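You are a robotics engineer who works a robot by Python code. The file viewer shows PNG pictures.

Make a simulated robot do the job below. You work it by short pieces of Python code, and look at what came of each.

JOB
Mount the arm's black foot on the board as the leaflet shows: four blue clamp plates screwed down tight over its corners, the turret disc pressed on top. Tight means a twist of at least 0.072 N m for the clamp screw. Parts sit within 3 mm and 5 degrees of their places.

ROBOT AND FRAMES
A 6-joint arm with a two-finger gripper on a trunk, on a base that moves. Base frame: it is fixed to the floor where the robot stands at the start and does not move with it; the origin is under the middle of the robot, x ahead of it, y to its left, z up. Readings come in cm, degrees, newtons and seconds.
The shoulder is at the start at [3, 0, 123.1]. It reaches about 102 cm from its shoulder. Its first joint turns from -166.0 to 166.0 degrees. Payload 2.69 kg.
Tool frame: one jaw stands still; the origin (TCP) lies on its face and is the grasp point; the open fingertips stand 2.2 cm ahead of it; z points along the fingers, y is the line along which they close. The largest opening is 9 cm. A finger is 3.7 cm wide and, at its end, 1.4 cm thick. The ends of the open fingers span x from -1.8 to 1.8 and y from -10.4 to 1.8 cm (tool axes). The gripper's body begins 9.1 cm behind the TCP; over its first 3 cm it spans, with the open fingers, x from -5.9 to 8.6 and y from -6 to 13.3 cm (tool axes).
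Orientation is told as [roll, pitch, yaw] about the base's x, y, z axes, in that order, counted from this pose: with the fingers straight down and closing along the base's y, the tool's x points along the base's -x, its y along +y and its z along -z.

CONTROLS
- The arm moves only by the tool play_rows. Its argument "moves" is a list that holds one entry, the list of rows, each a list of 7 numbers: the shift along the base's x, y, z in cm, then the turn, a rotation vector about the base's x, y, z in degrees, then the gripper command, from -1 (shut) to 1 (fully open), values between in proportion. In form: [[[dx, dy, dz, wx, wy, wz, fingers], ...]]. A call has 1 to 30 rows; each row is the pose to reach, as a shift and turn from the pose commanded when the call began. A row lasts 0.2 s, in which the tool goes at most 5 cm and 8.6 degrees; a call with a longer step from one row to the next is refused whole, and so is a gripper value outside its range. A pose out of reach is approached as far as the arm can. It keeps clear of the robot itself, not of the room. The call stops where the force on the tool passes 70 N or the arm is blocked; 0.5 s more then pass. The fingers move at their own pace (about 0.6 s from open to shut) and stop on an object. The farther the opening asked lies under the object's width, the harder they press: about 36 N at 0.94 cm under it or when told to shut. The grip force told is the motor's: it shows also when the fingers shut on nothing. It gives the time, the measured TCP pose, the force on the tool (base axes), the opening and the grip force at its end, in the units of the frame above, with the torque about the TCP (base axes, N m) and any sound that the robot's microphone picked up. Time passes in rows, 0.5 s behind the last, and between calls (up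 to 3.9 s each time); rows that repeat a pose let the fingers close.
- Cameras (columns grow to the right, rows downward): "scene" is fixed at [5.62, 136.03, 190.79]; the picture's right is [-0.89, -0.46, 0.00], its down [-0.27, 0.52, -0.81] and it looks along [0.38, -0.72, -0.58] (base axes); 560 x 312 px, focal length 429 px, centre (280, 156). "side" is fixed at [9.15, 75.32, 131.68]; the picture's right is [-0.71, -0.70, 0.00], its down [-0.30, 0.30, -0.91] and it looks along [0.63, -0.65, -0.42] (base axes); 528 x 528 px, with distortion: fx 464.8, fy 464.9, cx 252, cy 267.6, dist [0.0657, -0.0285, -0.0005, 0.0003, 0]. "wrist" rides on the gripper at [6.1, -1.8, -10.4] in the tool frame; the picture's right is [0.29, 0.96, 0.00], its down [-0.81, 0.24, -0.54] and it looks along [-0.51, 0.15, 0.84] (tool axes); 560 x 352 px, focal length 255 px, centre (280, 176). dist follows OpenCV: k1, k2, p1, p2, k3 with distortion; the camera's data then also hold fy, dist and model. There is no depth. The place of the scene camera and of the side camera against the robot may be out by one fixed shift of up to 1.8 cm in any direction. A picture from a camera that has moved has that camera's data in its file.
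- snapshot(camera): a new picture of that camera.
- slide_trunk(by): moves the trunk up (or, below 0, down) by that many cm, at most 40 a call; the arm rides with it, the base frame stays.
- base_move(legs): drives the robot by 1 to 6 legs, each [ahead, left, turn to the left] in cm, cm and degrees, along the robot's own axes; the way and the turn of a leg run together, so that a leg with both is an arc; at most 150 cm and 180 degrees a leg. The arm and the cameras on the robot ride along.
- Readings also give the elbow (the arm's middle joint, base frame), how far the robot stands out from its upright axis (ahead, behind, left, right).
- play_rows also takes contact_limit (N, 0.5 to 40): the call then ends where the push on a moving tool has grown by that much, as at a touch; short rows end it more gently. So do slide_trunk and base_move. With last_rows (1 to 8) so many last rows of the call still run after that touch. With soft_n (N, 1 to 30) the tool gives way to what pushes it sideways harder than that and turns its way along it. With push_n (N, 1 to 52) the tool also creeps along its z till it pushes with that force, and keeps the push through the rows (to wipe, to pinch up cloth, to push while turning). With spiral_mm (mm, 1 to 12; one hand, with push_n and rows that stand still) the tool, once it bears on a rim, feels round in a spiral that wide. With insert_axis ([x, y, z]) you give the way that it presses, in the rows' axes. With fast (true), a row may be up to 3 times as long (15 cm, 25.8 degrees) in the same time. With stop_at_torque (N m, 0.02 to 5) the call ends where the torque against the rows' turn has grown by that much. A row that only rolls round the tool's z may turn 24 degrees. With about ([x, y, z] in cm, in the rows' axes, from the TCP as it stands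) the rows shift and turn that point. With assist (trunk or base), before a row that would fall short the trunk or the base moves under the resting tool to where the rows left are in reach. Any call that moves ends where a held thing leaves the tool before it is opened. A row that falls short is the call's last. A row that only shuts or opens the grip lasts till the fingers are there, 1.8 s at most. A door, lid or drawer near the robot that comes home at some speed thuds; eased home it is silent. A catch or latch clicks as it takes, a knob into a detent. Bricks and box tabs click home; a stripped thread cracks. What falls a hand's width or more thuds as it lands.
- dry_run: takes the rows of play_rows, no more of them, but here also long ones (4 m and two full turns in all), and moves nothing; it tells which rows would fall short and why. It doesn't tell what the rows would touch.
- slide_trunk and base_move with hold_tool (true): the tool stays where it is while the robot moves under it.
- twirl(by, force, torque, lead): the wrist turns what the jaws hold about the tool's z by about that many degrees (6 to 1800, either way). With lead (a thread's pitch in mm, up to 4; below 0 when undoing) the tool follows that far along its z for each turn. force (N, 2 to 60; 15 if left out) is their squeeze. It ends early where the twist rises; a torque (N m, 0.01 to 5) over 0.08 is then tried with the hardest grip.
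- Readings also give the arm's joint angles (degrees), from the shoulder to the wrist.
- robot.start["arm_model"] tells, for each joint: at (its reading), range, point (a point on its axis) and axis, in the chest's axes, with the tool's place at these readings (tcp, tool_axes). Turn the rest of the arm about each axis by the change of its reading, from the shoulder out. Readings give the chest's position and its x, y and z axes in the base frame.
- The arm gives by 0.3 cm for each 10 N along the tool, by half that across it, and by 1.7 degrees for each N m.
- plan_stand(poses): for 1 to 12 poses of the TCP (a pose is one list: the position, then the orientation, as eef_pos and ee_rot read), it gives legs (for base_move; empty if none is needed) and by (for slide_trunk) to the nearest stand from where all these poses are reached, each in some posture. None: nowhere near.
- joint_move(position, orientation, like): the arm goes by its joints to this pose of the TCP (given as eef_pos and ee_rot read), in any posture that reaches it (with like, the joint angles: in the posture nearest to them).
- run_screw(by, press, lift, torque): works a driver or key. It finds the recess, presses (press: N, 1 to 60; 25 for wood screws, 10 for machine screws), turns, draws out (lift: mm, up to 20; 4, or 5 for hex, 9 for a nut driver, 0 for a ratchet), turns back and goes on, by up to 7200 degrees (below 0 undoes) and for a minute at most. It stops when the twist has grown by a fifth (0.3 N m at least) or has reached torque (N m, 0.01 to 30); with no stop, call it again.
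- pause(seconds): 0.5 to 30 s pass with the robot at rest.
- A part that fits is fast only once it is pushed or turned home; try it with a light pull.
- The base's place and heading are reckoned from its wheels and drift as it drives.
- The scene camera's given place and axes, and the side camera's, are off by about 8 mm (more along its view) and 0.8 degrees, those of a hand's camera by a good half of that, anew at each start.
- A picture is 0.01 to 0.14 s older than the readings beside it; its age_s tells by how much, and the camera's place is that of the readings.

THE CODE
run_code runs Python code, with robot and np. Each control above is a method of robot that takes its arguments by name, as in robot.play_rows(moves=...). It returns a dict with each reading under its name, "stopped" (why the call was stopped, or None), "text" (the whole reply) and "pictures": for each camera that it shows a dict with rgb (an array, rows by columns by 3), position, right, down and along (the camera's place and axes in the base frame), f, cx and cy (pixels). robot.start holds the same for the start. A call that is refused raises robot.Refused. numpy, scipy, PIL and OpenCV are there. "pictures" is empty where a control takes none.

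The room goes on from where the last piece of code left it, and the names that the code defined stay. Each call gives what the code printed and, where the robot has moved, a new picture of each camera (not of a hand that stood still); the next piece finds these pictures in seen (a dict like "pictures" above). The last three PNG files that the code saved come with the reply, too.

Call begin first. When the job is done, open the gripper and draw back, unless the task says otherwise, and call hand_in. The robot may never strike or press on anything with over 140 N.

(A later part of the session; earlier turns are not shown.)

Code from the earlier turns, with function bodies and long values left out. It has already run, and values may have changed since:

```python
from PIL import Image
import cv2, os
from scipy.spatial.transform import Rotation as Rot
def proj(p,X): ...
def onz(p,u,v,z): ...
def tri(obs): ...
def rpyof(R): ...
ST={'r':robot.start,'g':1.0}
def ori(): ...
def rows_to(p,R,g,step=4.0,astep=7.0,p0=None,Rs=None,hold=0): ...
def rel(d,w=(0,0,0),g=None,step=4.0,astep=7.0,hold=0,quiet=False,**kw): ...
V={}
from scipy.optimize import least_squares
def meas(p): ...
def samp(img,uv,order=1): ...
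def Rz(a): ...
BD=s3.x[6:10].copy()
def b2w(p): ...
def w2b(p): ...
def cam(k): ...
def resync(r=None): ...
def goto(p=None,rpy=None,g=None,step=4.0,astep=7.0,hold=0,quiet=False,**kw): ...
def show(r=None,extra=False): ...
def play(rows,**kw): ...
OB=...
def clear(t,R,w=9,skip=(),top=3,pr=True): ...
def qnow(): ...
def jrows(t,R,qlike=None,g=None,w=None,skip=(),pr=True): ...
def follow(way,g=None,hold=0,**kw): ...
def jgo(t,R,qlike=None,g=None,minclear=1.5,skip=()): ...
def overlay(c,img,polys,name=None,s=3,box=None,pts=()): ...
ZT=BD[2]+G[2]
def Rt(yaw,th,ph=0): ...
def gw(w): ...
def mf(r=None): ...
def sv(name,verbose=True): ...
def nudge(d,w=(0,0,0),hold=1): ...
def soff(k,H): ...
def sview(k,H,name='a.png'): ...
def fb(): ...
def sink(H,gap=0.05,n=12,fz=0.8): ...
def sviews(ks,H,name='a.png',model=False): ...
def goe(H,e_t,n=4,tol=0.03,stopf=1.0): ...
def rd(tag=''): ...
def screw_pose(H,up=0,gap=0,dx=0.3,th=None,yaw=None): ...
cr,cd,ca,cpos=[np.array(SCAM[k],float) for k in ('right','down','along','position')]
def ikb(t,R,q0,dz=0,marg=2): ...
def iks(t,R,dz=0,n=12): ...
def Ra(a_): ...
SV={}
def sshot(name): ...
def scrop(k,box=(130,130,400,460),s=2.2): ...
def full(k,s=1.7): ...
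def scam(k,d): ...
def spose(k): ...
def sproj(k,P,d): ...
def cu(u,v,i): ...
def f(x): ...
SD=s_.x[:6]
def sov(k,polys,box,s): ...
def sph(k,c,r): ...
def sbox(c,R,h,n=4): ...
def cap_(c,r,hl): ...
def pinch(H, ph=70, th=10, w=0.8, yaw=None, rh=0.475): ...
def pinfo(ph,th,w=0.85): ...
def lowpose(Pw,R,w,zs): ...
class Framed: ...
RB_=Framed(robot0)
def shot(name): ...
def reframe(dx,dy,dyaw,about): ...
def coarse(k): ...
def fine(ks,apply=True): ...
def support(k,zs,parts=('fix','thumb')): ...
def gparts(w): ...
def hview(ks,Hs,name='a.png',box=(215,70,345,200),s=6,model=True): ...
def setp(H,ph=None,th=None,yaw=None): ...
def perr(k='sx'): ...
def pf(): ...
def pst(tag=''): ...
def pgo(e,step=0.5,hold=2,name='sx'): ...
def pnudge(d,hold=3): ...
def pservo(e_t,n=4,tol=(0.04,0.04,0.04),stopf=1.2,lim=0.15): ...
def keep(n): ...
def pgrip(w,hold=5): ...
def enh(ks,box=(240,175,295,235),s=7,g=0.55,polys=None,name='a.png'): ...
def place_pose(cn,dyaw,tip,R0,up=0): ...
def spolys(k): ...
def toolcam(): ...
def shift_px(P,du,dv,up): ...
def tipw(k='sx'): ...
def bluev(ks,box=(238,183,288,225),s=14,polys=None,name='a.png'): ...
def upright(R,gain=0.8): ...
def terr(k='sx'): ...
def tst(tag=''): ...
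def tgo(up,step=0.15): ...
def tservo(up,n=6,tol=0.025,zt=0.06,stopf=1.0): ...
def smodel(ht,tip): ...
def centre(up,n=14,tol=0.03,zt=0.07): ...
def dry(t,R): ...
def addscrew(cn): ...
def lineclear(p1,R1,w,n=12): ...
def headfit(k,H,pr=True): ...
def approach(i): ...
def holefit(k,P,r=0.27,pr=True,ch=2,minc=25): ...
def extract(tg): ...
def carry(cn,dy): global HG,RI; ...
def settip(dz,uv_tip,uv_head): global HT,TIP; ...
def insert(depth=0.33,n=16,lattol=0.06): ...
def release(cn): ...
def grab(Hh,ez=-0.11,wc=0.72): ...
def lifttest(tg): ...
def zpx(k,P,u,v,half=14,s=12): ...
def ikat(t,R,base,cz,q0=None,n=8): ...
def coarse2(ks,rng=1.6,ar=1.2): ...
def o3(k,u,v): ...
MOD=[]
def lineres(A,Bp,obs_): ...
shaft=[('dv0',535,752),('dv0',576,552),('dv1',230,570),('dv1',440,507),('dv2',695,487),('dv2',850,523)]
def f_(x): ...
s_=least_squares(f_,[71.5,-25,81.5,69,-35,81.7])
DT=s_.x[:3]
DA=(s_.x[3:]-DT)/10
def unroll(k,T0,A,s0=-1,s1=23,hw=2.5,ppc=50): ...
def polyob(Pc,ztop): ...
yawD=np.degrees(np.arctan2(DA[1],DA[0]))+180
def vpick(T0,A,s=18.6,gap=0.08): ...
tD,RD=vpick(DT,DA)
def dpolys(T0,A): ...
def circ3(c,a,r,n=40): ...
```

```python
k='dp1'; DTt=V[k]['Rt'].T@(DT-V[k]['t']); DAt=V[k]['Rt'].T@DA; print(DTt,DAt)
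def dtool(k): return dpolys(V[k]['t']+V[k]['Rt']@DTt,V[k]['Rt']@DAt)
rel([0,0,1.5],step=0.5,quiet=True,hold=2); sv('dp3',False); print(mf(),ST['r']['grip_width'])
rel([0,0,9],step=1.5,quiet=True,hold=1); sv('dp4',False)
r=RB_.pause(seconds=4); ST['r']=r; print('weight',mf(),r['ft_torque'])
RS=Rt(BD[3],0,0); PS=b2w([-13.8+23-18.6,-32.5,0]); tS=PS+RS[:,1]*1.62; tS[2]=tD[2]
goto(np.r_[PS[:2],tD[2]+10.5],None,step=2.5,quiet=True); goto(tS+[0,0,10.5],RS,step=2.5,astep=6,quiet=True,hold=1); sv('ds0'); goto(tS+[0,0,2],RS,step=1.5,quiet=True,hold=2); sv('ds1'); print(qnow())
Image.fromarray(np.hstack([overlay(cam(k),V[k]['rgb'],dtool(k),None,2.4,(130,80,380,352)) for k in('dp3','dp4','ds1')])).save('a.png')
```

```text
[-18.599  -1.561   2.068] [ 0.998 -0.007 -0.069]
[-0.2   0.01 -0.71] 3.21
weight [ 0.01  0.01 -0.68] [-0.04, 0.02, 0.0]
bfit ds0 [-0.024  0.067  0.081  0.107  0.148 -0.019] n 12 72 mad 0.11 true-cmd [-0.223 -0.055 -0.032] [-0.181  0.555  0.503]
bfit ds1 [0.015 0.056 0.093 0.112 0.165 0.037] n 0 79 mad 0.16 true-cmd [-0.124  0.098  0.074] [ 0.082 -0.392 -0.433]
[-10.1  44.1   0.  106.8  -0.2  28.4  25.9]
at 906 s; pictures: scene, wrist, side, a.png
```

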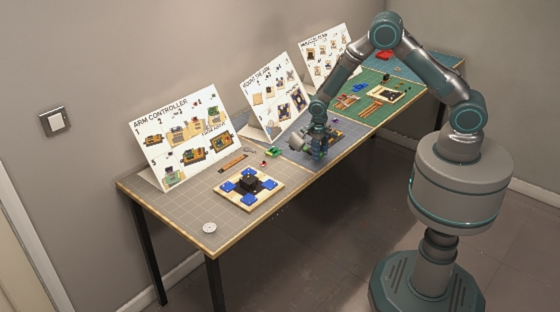

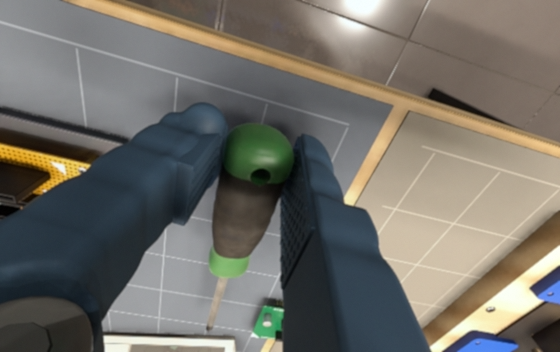

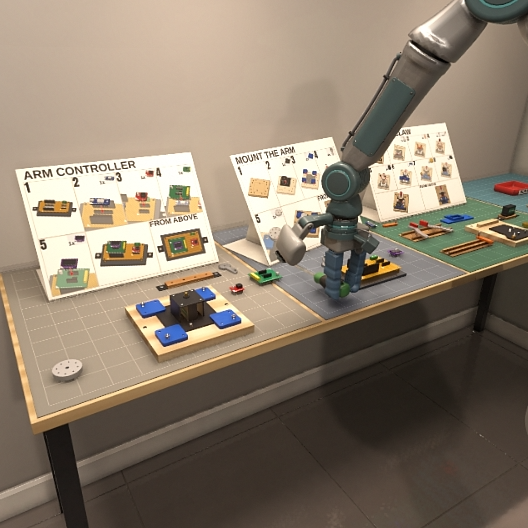

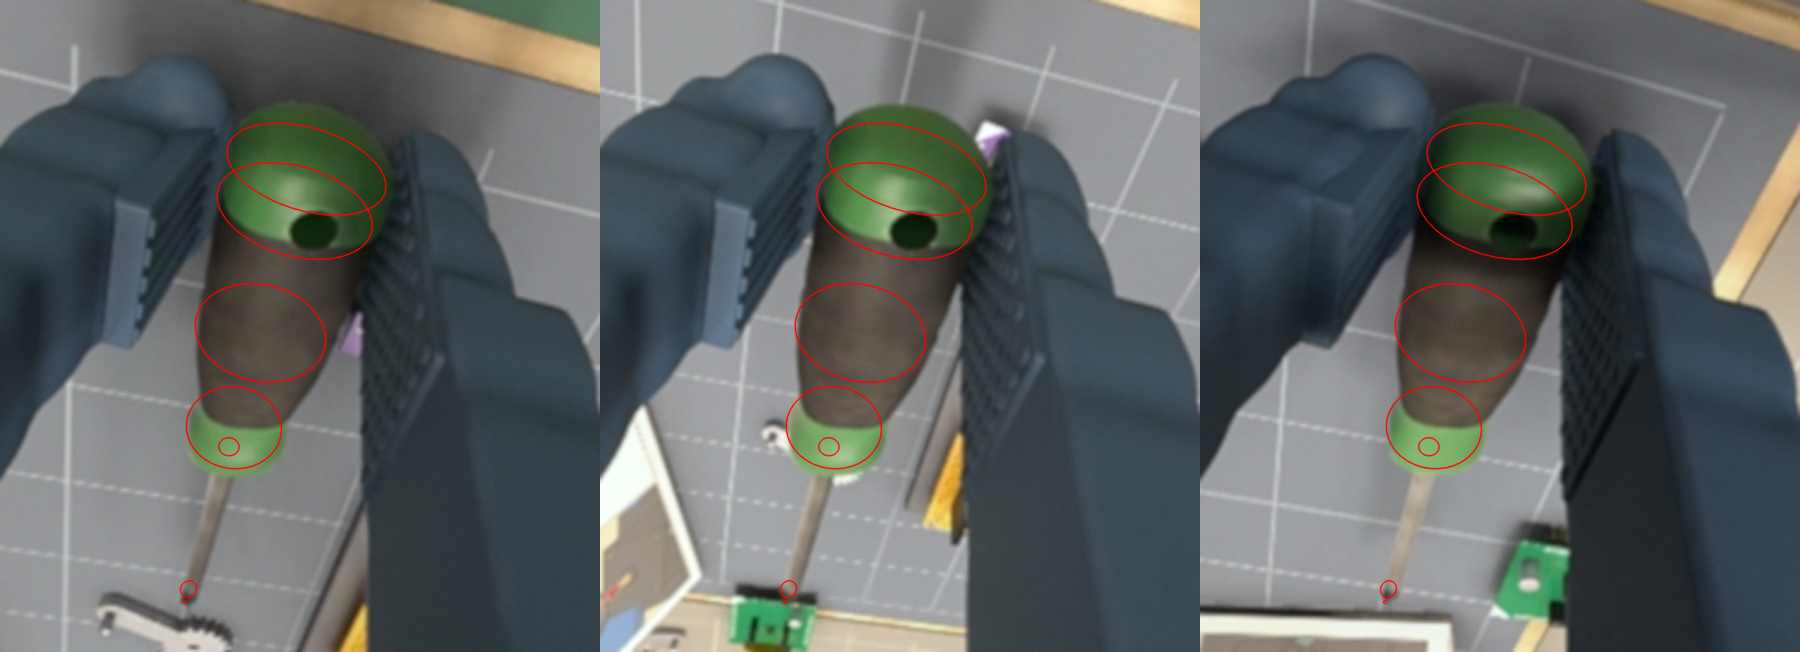

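```python
def laydown(t,R,name):
    goto(t+[0,0,0.45],R,step=0.4,quiet=True,hold=2); sv('sx',False); print(V['sx']['t']-t,mf())
    for i in range(12):
        e=V['sx']['t']-t; nudge([-0.3*e[0],-0.3*e[1],-0.1 if e[2]>0.15 else -0.06],hold=4); sv('sx',False); print((V['sx']['t']-t).round(2),mf().round(2))
        if mf()[2]>0.2 and V['sx']['t'][2]-t[2]<0.15: break
    keep(name+'a')
    play([[0,0,0,0,0,0,gw(3.2)]]*4); play([[0,0,0,0,0,0,gw(3.6)]]*5); r=RB_.pause(seconds=1); ST['r']=r; sv(name+'b',False); print(mf())
    rel(0.2*R[:,1],g=gw(4.3),step=0.1,quiet=True,hold=2); rel([0,0,4],step=0.7,quiet=True,hold=2); sv(name+'c',False)
laydown(tS,RS,'ds2')
k='ds2a'; DT=V[k]['t']+V[k]['Rt']@DTt; DA=V[k]['Rt']@DAt; print(w2b(DT),DA@Rz(BD[3]))
r=RB_.pause(seconds=4); ST['r']=r; sv('ds3',False)
Image.fromarray(np.hstack([overlay(cam(k),V[k]['rgb'],dpolys(DT,DA),None,2.4,(130,80,380,352)) for k in('ds2b','ds2c','ds3')])).save('a.png')
```

```text
[0.187 0.021 0.479] [-0.01  0.29 -0.96]
[ 0.08 -0.03  0.34] [ 0.07  0.17 -0.87]
[-0.01 -0.07  0.28] [-0.07  0.12 -0.72]
[-0.02 -0.07  0.19] [-0.05  0.06 -0.83]
[ 0.01 -0.16  0.12] [ 0.04 -0.05 -0.76]
[ 0.03 -0.05  0.08] [-0.7  -0.44  0.72]
[ 0.12 -0.24 -0.03]
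[  9.232 -32.497  -1.284] [-0.997 -0.006  0.073]
at 923 s; pictures: scene, wrist, side, a.png
```

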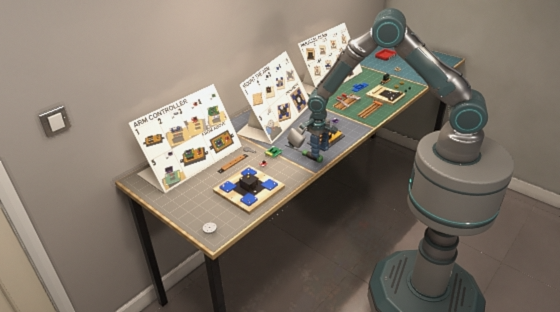

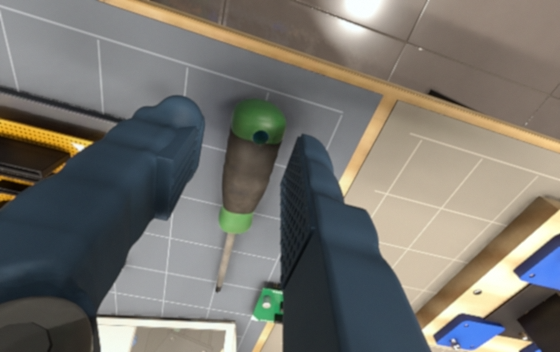

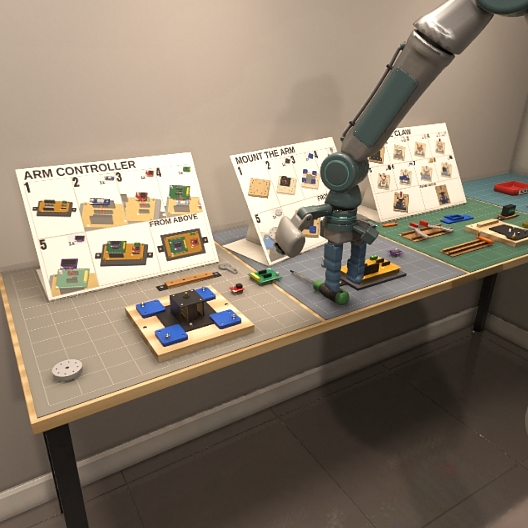

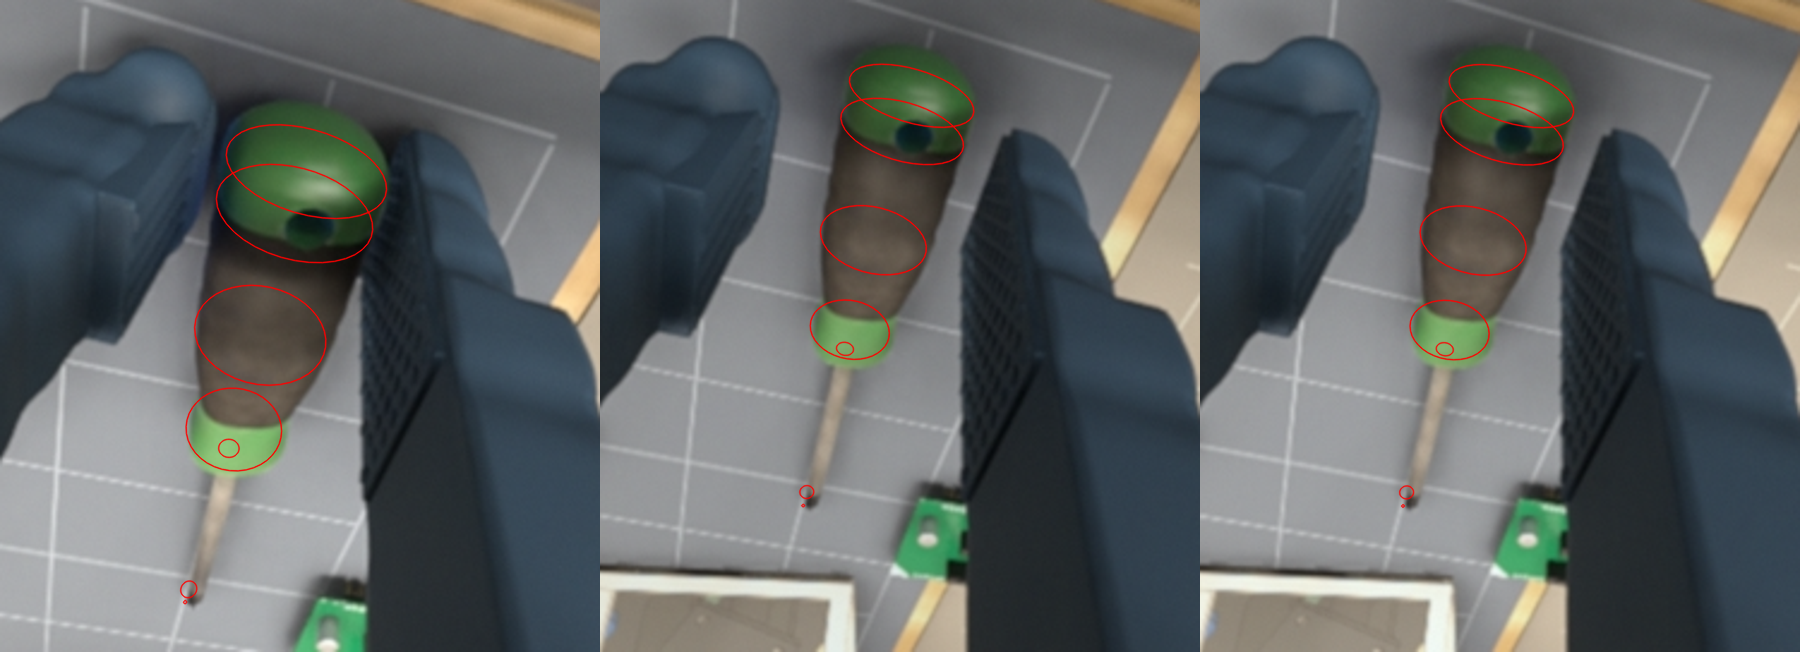

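```python
Pn_=onz(cam('ds3'),130+210/2.4,80+505/2.4,DT[2]); Hb=DT+18.6*DA; print('tip shift',(Pn_-DT)@Rz(BD[3])); DA=(Hb-Pn_)/np.linalg.norm(Hb-Pn_); DT=Hb-18.6*DA
def hpick(T0,A,s=16.5,gap=0.06,xo=-0.33):
    z=-A; y=np.cross([0,0,1.],z); y/=-np.linalg.norm(y); x=np.cross(y,z); R=np.array([x,y,z]).T
    return T0+s*A-R@[xo,-(1.6+gap-0.03),0.95],R
tH,RH_=hpick(DT,DA); print(tH,rpyof(RH_),RH_[:,0]); clear(tH,RH_,5.0,top=6); print(iks(tH,RH_)); print(dry(tH,RH_))
rel([0,0,8],step=2,quiet=True)
way,cl,q1,e=jrows(tH+[0,0,9],RH_,[-22,65,0,120,-143,95,6]); print([ (p.round(1).tolist()) for p,_ in way[::3]])
```

```text
tip shift [-0.245  0.273  0.   ]
[58.862 -4.714 82.271] [ -0.     85.758 166.123] [ 0.072 -0.018  0.997]
clear [(0.14, 'fix', 'table'), (0.19, 'thumb', 'table'), (3.31, 'cam2', 'table'), (3.35, 'body', 'table'), (3.91, 'fix', 'pcb'), (7.42, 'wcam', 'table')]
[array([ -20.725,   73.709,    0.   ,  124.693, -144.702,  100.904,   10.644]), array([ -20.734,   73.725,    0.   ,  124.648,   35.299, -100.877, -169.375])]
would fall short: row 1 (row 1: joint 4 at its end (1 is at the shoulder); short by 1.3 cm and 46.0 degrees; another posture of the arm reaches the last pose; with assist the robot looks for a place from which the rows are in reach)
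q [-10.3  33.8   0.  105.9  -0.4  40.1  25.9] -> [ -21.185   59.333    0.     134.608 -144.553   97.473    8.086] err 0.0 n 31 clear 6.39
[[57.0, -2.3, 93.5], [52.9, -6.6, 91.2], [50.1, -11.1, 90.4], [48.9, -15.2, 90.6], [49.2, -18.4, 91.5], [50.9, -20.1, 92.7], [53.3, -20.1, 93.6], [55.9, -18.4, 93.9], [58.1, -15.0, 93.6], [59.2, -10.2, 92.6], [58.9, -4.7, 91.3]]
at 924 s; pictures: scene, wrist, side
```

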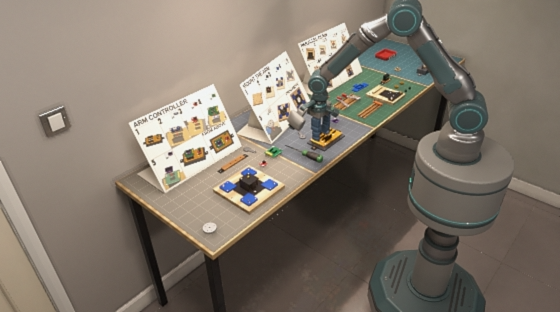

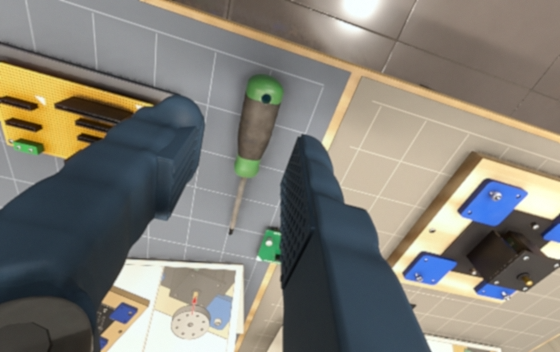

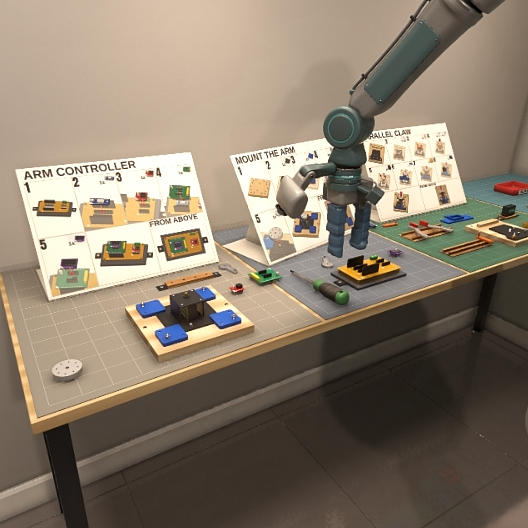

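```python
follow(way,g=gw(5.0)); goto(tH+[0,0,9],RH_,quiet=True,hold=1); sv('hp0'); print(qnow()); print(dry(tH,RH_))
goto(tH+[0,0,3.8]+0.25*RH_[:,1],RH_,step=1.2,quiet=True,hold=2); sv('hp1'); print(qnow(),mf())
Image.fromarray(np.hstack([overlay(cam(k),V[k]['rgb'],dpolys(DT,DA),None,3,(130,0,380,300)) for k in('hp0','hp1')])).save('a.png')
```

```text
bfit hp0 [-0.012  0.029  0.033 -0.071  0.036 -0.157] n 4 44 mad 0.08 true-cmd [ 0.088  0.13  -0.038] [-0.202  0.446 -0.011]
[ -20.9   59.2    0.   134.4 -145.    96.7    7.6]
every row is in reach
bfit hp1 [-0.051  0.073 -0.023 -0.133 -0.015 -0.116] n 4 55 mad 0.24 true-cmd [-0.191 -0.295  0.016] [ 0.113 -0.449 -0.009]
[ -20.    68.1    0.   129.9 -145.5  101.2   10.5] [ 0.09 -0.16 -0.02]
at 934 s; pictures: scene, wrist, side, a.png
```

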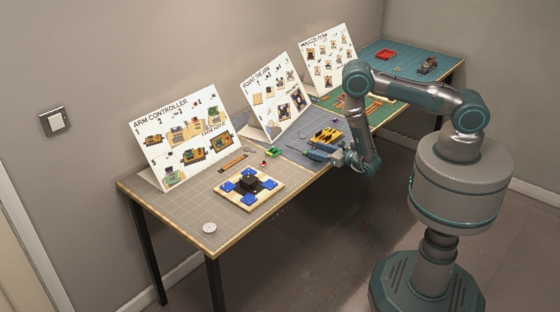

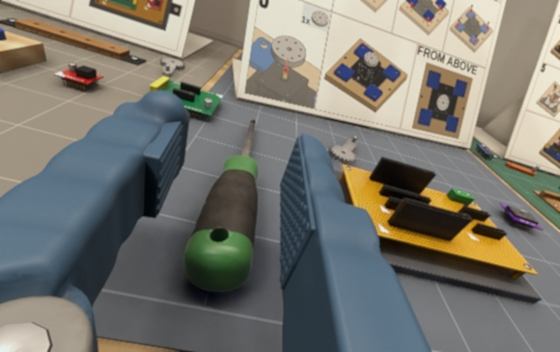

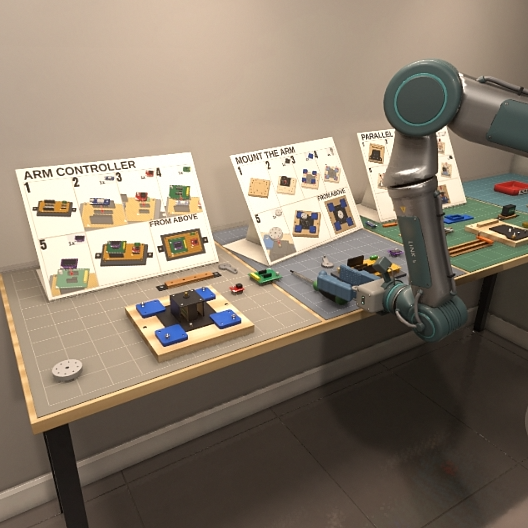

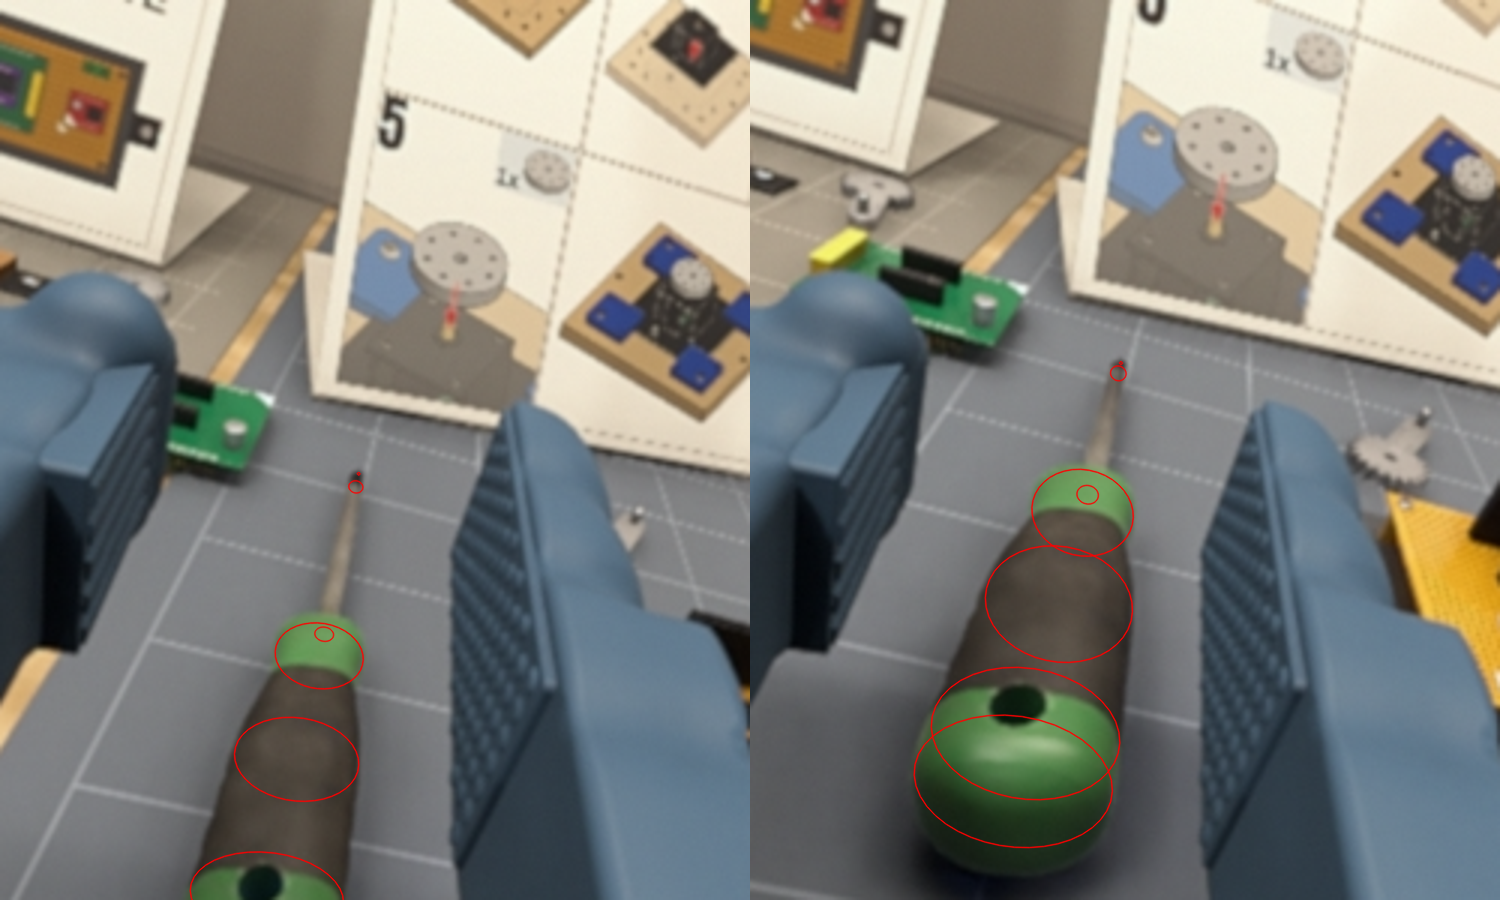

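```python
def herr(k='sx'): return RH_.T@(V[k]['t']-tH),RH_.T@Rot.from_matrix(V[k]['Rt']@RH_.T).as_rotvec(degrees=True)
goto(tH+[0,0,1.5]+0.25*RH_[:,1],RH_,step=0.6,quiet=True,hold=2,contact_limit=3); sv('sx',False); print(herr(),mf(),ST['r']['stopped'])
goto(tH+[0,0,0.3]+0.2*RH_[:,1],RH_,step=0.3,quiet=True,hold=2,contact_limit=3); sv('sx',False); print(herr(),mf(),ST['r']['stopped'])
for i in range(5):
    e,a=herr(); d=np.array([-0.06,0.02,0])-e
    if abs(d[0])<0.06 and abs(d[1])<0.06 and abs(a).max()<0.35: break
    nudge(RH_@np.clip(d*0.7,-0.2,0.2),RH_@(-0.6*a),hold=3); sv('sx',False); print(herr(),mf())
    if mf()[2]>1: break
keep('hp2')
play([[0,0,0,0,0,0,gw(3.6)]]*4); play([[0,0,0,0,0,0,gw(2.9)]]*5); show(); play([[0,0,0,0,0,0,-1]]*5); sv('hp3',False); show(); print(herr('hp3'))
Image.fromarray(np.hstack([overlay(cam(k),V[k]['rgb'],dpolys(DT,DA),None,3,(130,40,380,300)) for k in('hp2','hp3')])).save('a.png')
```

```text
(array([ 1.626,  0.006, -0.208]), array([-0.05 , -0.062, -0.188])) [-0.37 -0.38 -0.23] None
(array([ 0.273,  0.244, -0.029]), array([-0.052, -0.059, -0.195])) [ 0.46  0.1  -0.35] None
(array([ 0.039,  0.075, -0.012]), array([-0.054, -0.089, -0.201])) [ 0.16  0.03 -0.53]
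(array([-0.028,  0.021, -0.021]), array([-0.038,  0.254,  0.066])) [ 0.28 -0.17 -0.05]
t 941.6 pos [58.924, -4.747, 82.29] rot [-3.1, 85.5, 162.937] F [0.7, 0.7, 0.7] T [0.01, 0.04, 0.01] w 3.27 gf 13.6 stop None
   | mean force: [0.06, 0.16, -0.07]
t 943.0 pos [58.864, -4.747, 82.28] rot [-3.3, 85.7, 162.937] F [0.2, -0.1, 2.1] T [0.05, -0.04, -0.07] w 3.26 gf 34.0 stop None
   | mean force: [0.24, -0.05, 0.95]
(array([-0.022,  0.044, -0.031]), array([-0.067, -0.061,  0.126]))
at 943 s; pictures: scene, wrist, side, a.png
```

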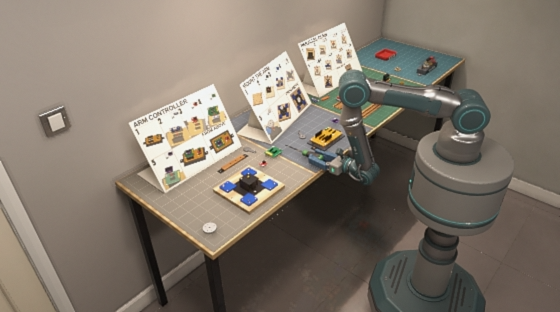

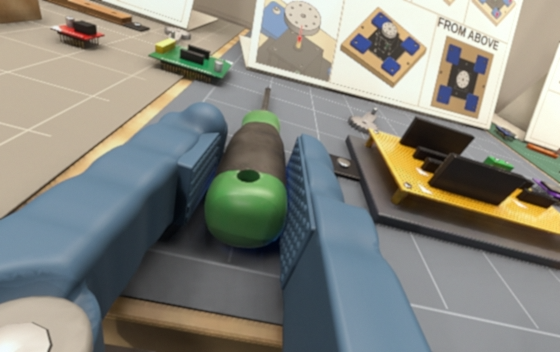

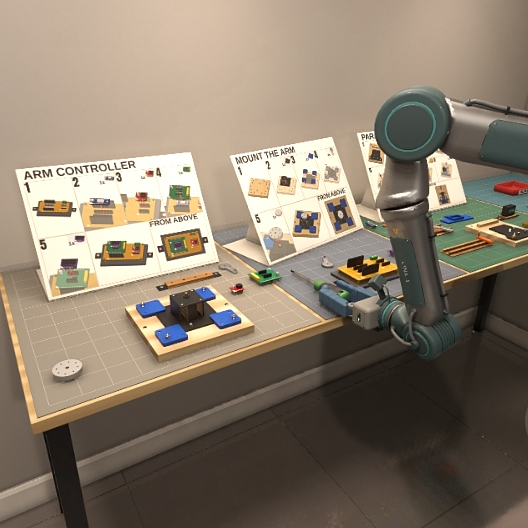

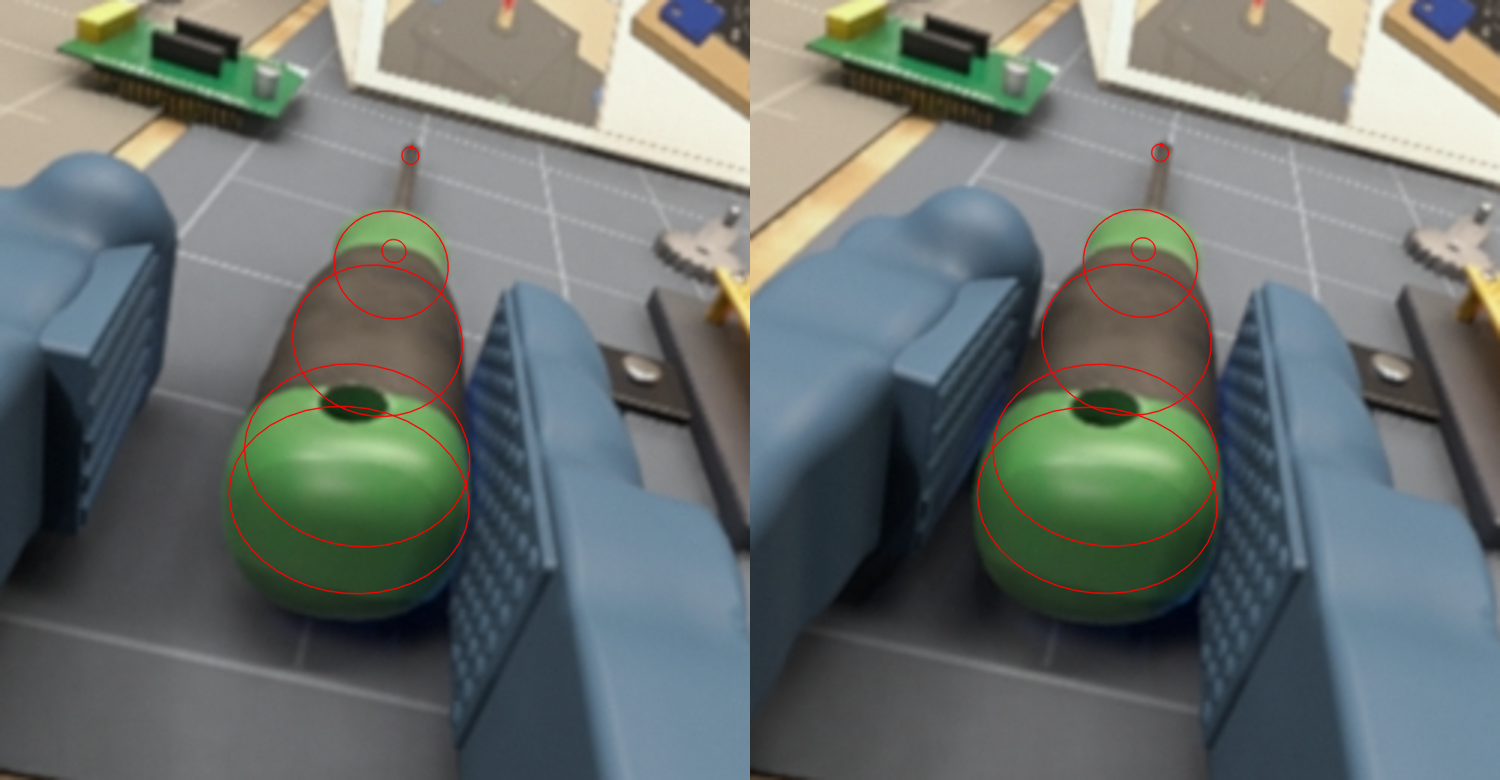

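```python
k='hp3'; DTt=V[k]['Rt'].T@(DT-V[k]['t']); DAt=V[k]['Rt'].T@DA; print(DTt,DAt); tH_grip=V[k]['t'].copy(); RH_grip=V[k]['Rt'].copy(); DT1,DA1=DT.copy(),DA.copy()
gparts0=gparts; HELD={}
def gparts(w):
    d=gparts0(w); d.update(HELD); return d
def setheld(): HELD['drv']=np.vstack([circ3(DTt+s*DAt,DAt,r,9) for s,r in [(s,0.3) for s in np.arange(0,10.1,1)]+[(11,1.3),(13,1.4),(15,1.6),(18,1.6),(20.5,1.5)]])
setheld()
rel([0,0,2],step=0.5,quiet=True,hold=1); sv('hp4',False); print(mf(),ST['r']['grip_width']); rel([0,0,20],step=2.5,quiet=True,hold=1); sv('hp5',False); print(qnow())
tU=np.array([56,-8,114.]); RU_=Rt(-15,0,0); way,cl,q1,e=jrows(tU,RU_,[-5,20,0,100,0,60,20]); print([(p+Rr@DTt).round(0).tolist() for p,Rr in way[::3]])
Image.fromarray(np.hstack([overlay(cam(k),V[k]['rgb'],dtool(k),None,3,(180,60,340,270)) for k in('hp3','hp4','hp5')])).save('a.png')
```

```text
[-0.293 -1.694 17.479] [-0.001  0.001 -1.   ]
[-0.7  0.2 -1. ] 3.26
[ -20.7   36.6    0.   142.5 -145.4   85.1    0. ]
q [ -20.7   36.6    0.   142.5 -145.4   85.1    0. ] -> [ -2.632  15.359   0.    101.368   0.057  63.05   17.697] err 0.0 n 29 clear 11.37
[[77.0, -11.0, 104.0], [75.0, -22.0, 107.0], [70.0, -31.0, 108.0], [64.0, -37.0, 107.0], [58.0, -39.0, 105.0], [53.0, -39.0, 101.0], [49.0, -35.0, 98.0], [48.0, -29.0, 95.0], [50.0, -21.0, 94.0], [54.0, -13.0, 95.0]]
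at 946 s; pictures: scene, wrist, side, a.png
```

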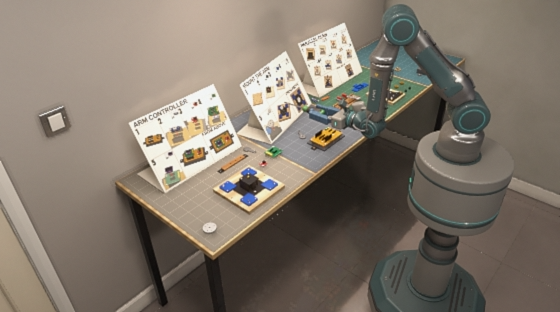

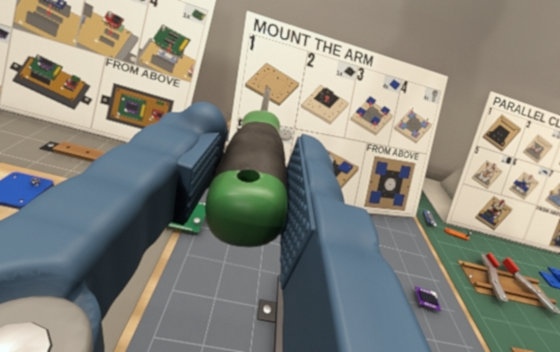

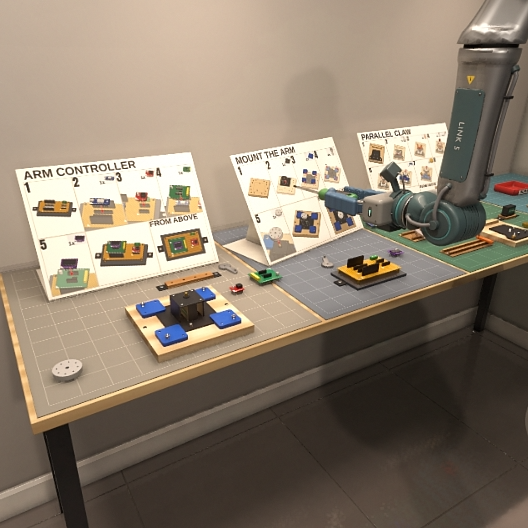

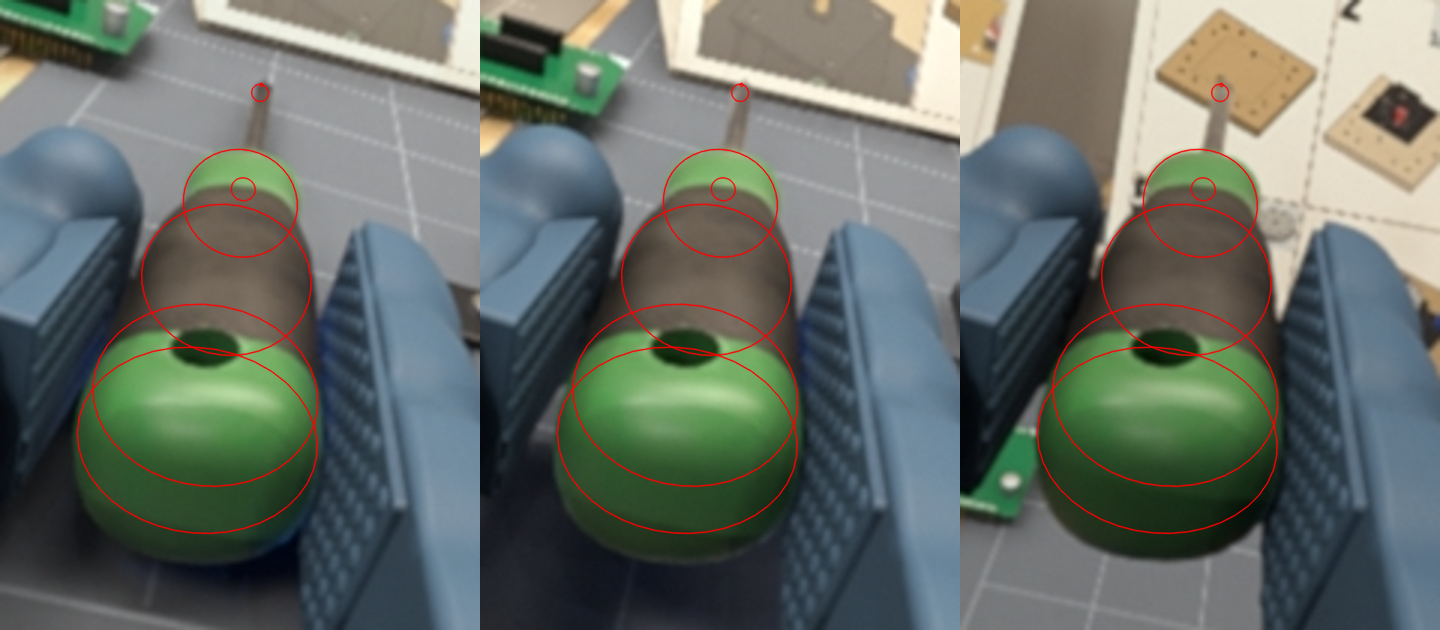

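```python
follow(way); goto(tU+[-4,0,0],RU_,quiet=True,hold=1)
r=RB_.slide_trunk(by=6); resync(r)
r=RB_.base_move(legs=[[21,36,0]]); resync(r); show(); print(r['robot x, y, heading'],r['chest position'])
tv=b2w([-3,-3,0]); tv[2]=109; goto(tv,Rt(-15,0,0),step=2.5,quiet=True,hold=2); shot('g0'); print(coarse('g0')); clear(tv,ST['cR'],3.2)
goto(tv,Rt(-105,0,0),quiet=True,hold=2); shot('g1'); print(coarse('g1')); print(qnow())
Image.fromarray(np.hstack([np.array(Image.fromarray(V[k]['rgb']).resize((896,563),Image.BICUBIC)) for k in('g0','g1')])).save('a.png')
```

```text
t 958.9 pos [73.063, 27.032, 120.28] rot [0.0, 0.1, -15.163] F [-0.1, 0.3, -1.0] T [0.0, -0.02, -0.03] w 3.26 gf 33.8 stop None
[24.71, 24.52, 0.3] [24.575084151196513, 24.53026720336993, 119.22]
[[  82.716   30.3     11.371   -2.328 1261.   ]
 [  79.695   19.1     11.376   -2.627 1483.   ]
 [  71.516   33.321    0.171    0.693 1261.   ]
 [  68.495   22.121    0.177    0.394 1483.   ]]
clear [(5.53, 'drv', 'foot'), (6.33, 'drv', 'shaft'), (8.57, 'drv', 'pNR')]
[[  82.716   30.3      0.35     0.477 1739.   ]
 [  79.695   19.1      0.302    0.343 1019.   ]
 [  71.516   33.321  -10.85     3.498 1739.   ]
 [  68.495   22.121    0.318    0.044  951.   ]]
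[  0.8  16.9   0.  118.9   0.1  44.2 104. ]
at 964 s; pictures: scene, wrist, side, a.png
```

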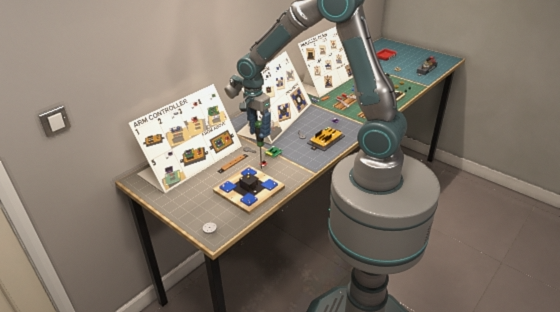

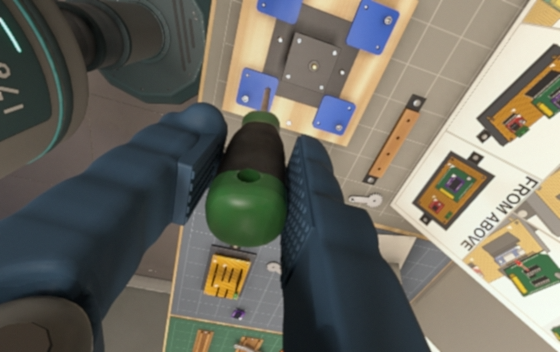

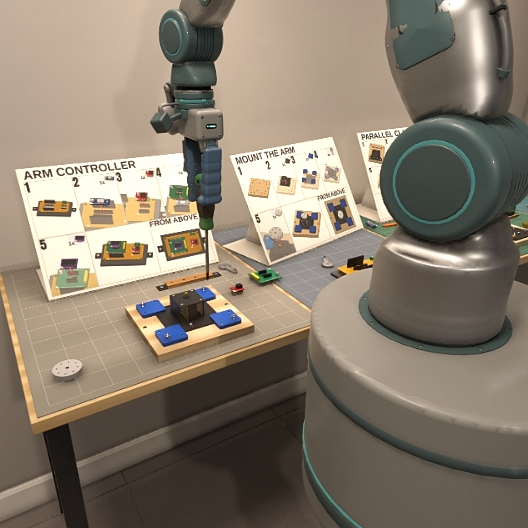

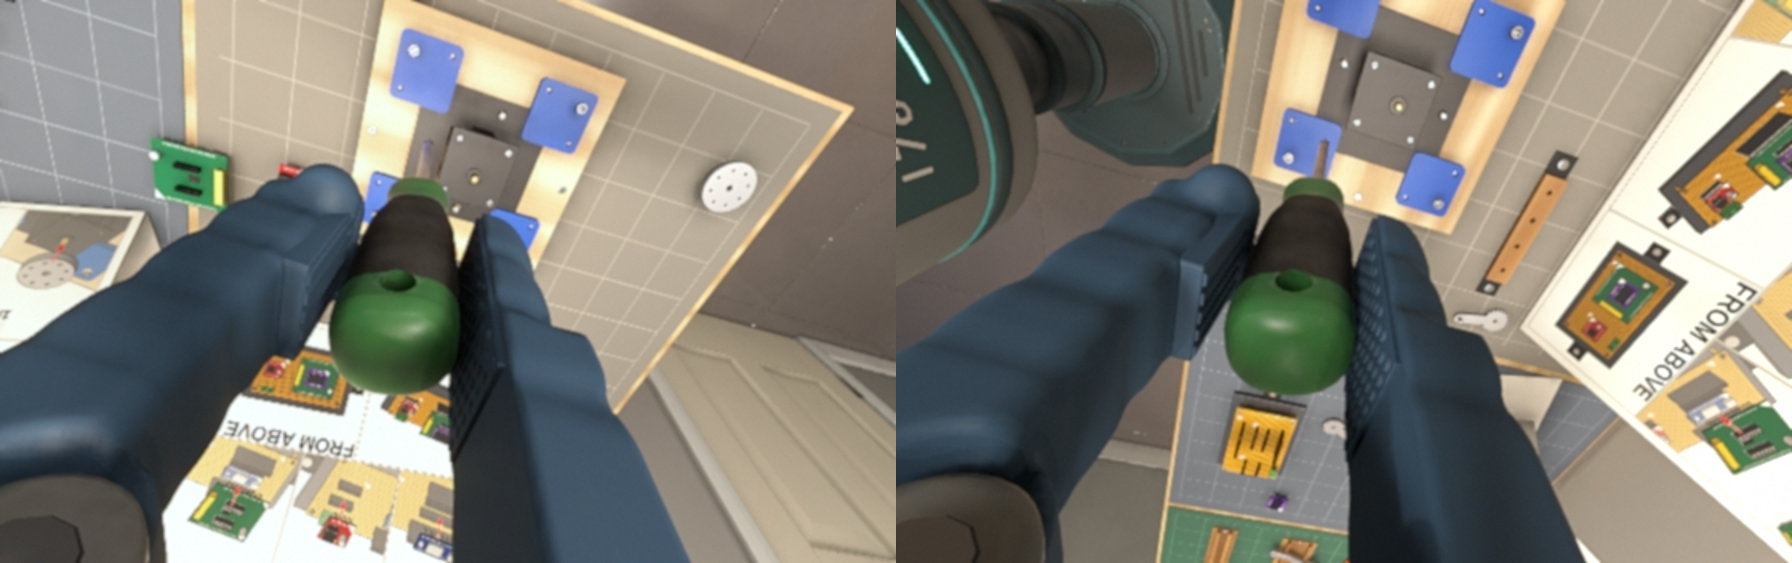

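```python
reframe(0.25,0.45,0,BD); ks=[]
for i,(yaw,pb) in enumerate(((-105,[-2,-6,0]),(-15,[4,0,0]),(75,[-1,6,0]))):
    tv=b2w(pb); tv[2]=107; goto(tv,Rt(yaw,0,0),step=2.5,quiet=True,hold=2); sv('r%d'%i); ks.append('r%d'%i)
fine(ks); print(qnow())
goto(np.array([62,32,114.]),Rt(30,0,0),quiet=True)
ptip=cpos+27*ca+5*cd
for a_ in (0,90,180,270): print(a_,iks(ptip-Ra(a_)@DTt,Ra(a_)))
```

```text
bfit r0 [-0.006  0.063  0.041  0.069 -0.001  0.031] n 67 0 mad 0.08 true-cmd [-0.136 -0.007  0.039] [-0.071  0.115 -0.118]
bfit r1 [-0.029 -0.012  0.011 -0.023  0.027  0.109] n 62 0 mad 0.08 true-cmd [ 0.212  0.118 -0.058] [ 0.227  0.106 -0.203]
bfit r2 [-0.031 -0.022  0.015 -0.043  0.041  0.011] n 65 0 mad 0.05 true-cmd [-0.196 -0.029 -0.004] [ 0.166 -0.059  0.081]
fine [-0.031  0.008  0.049] rms 0.046
[ -8.3  23.5   0.  112.    0.3  44.3 -66.8]
0 []
90 [array([ -66.343,  -27.431,    0.   ,  129.555, -155.236,  -69.686,  105.182]), array([-66.372, -27.441,   0.   , 129.531,  24.758,  69.708, -74.772])]
180 [array([-69.066, -24.469,   0.   , 126.396,  24.384,  68.761,  17.864])]
270 [array([-64.637, -22.293,   0.   , 125.847,  25.181,  69.095, 102.929])]
at 975 s; pictures: scene, wrist, side
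```

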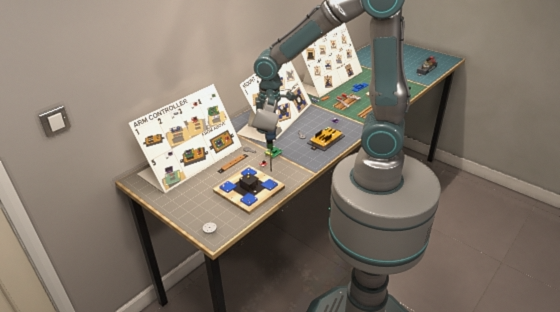

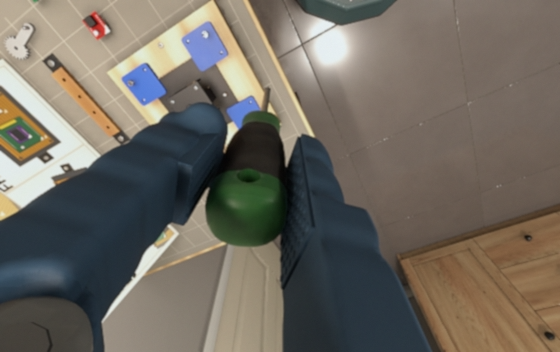

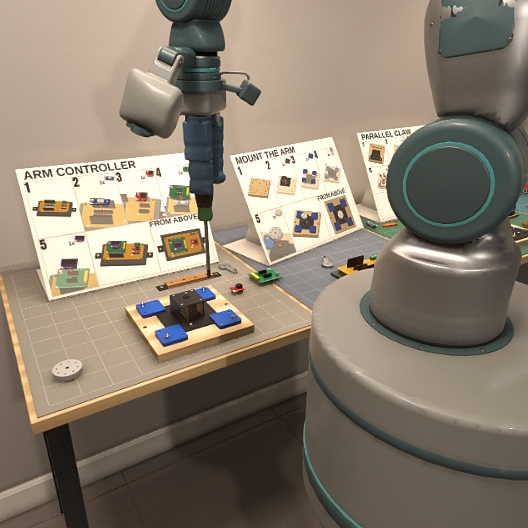

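```python
ptip=cpos+25*ca+7*cd
way,cl,q1,e=jrows(ptip-Ra(90)@DTt,Ra(90),[-66,-25,0,129,25,69,-75]); c0=np.array(ST['r']['chest position']); print(min(np.hypot(*((p+Rr@DTt)-c0)[:2]) for p,Rr in way),min((p+Rr@DTt)[2] for p,Rr in way))
assert cl>4 and e<0.05; follow(way)
for a_ in (90,135,180,225,270,315):
    rows=rows_to(ptip-Ra(a_)@DTt,Ra(a_),ST['g'],4,7,p0=ST['cp'],Rs=ST['cR'],hold=2); play(rows); shot('tmp'); p=sshot('d%d'%a_); p['t'],p['Rt']=meas(V['tmp'])
ims=[]
for a_ in (90,135,180,225,270,315):
    p=SV['d%d'%a_]; ims.append(overlay(scam(90,SD),p['rgb'],[p['t']+P@p['Rt'].T for P in dpolys(DTt,DAt)],None,2.4,(185,0,305,420)))
Image.fromarray(np.hstack(ims)).save('a.png')
```

```text
q [-11.2   1.1   0.  130.7  -0.2  48.  -18.7] -> [-72.973 -25.442   0.    129.872  23.908  65.063 -69.636] err 0.0 n 18 clear 15.56
36.38848273888406 97.43446241248509
at 990 s; pictures: scene, wrist, side, a.png
```

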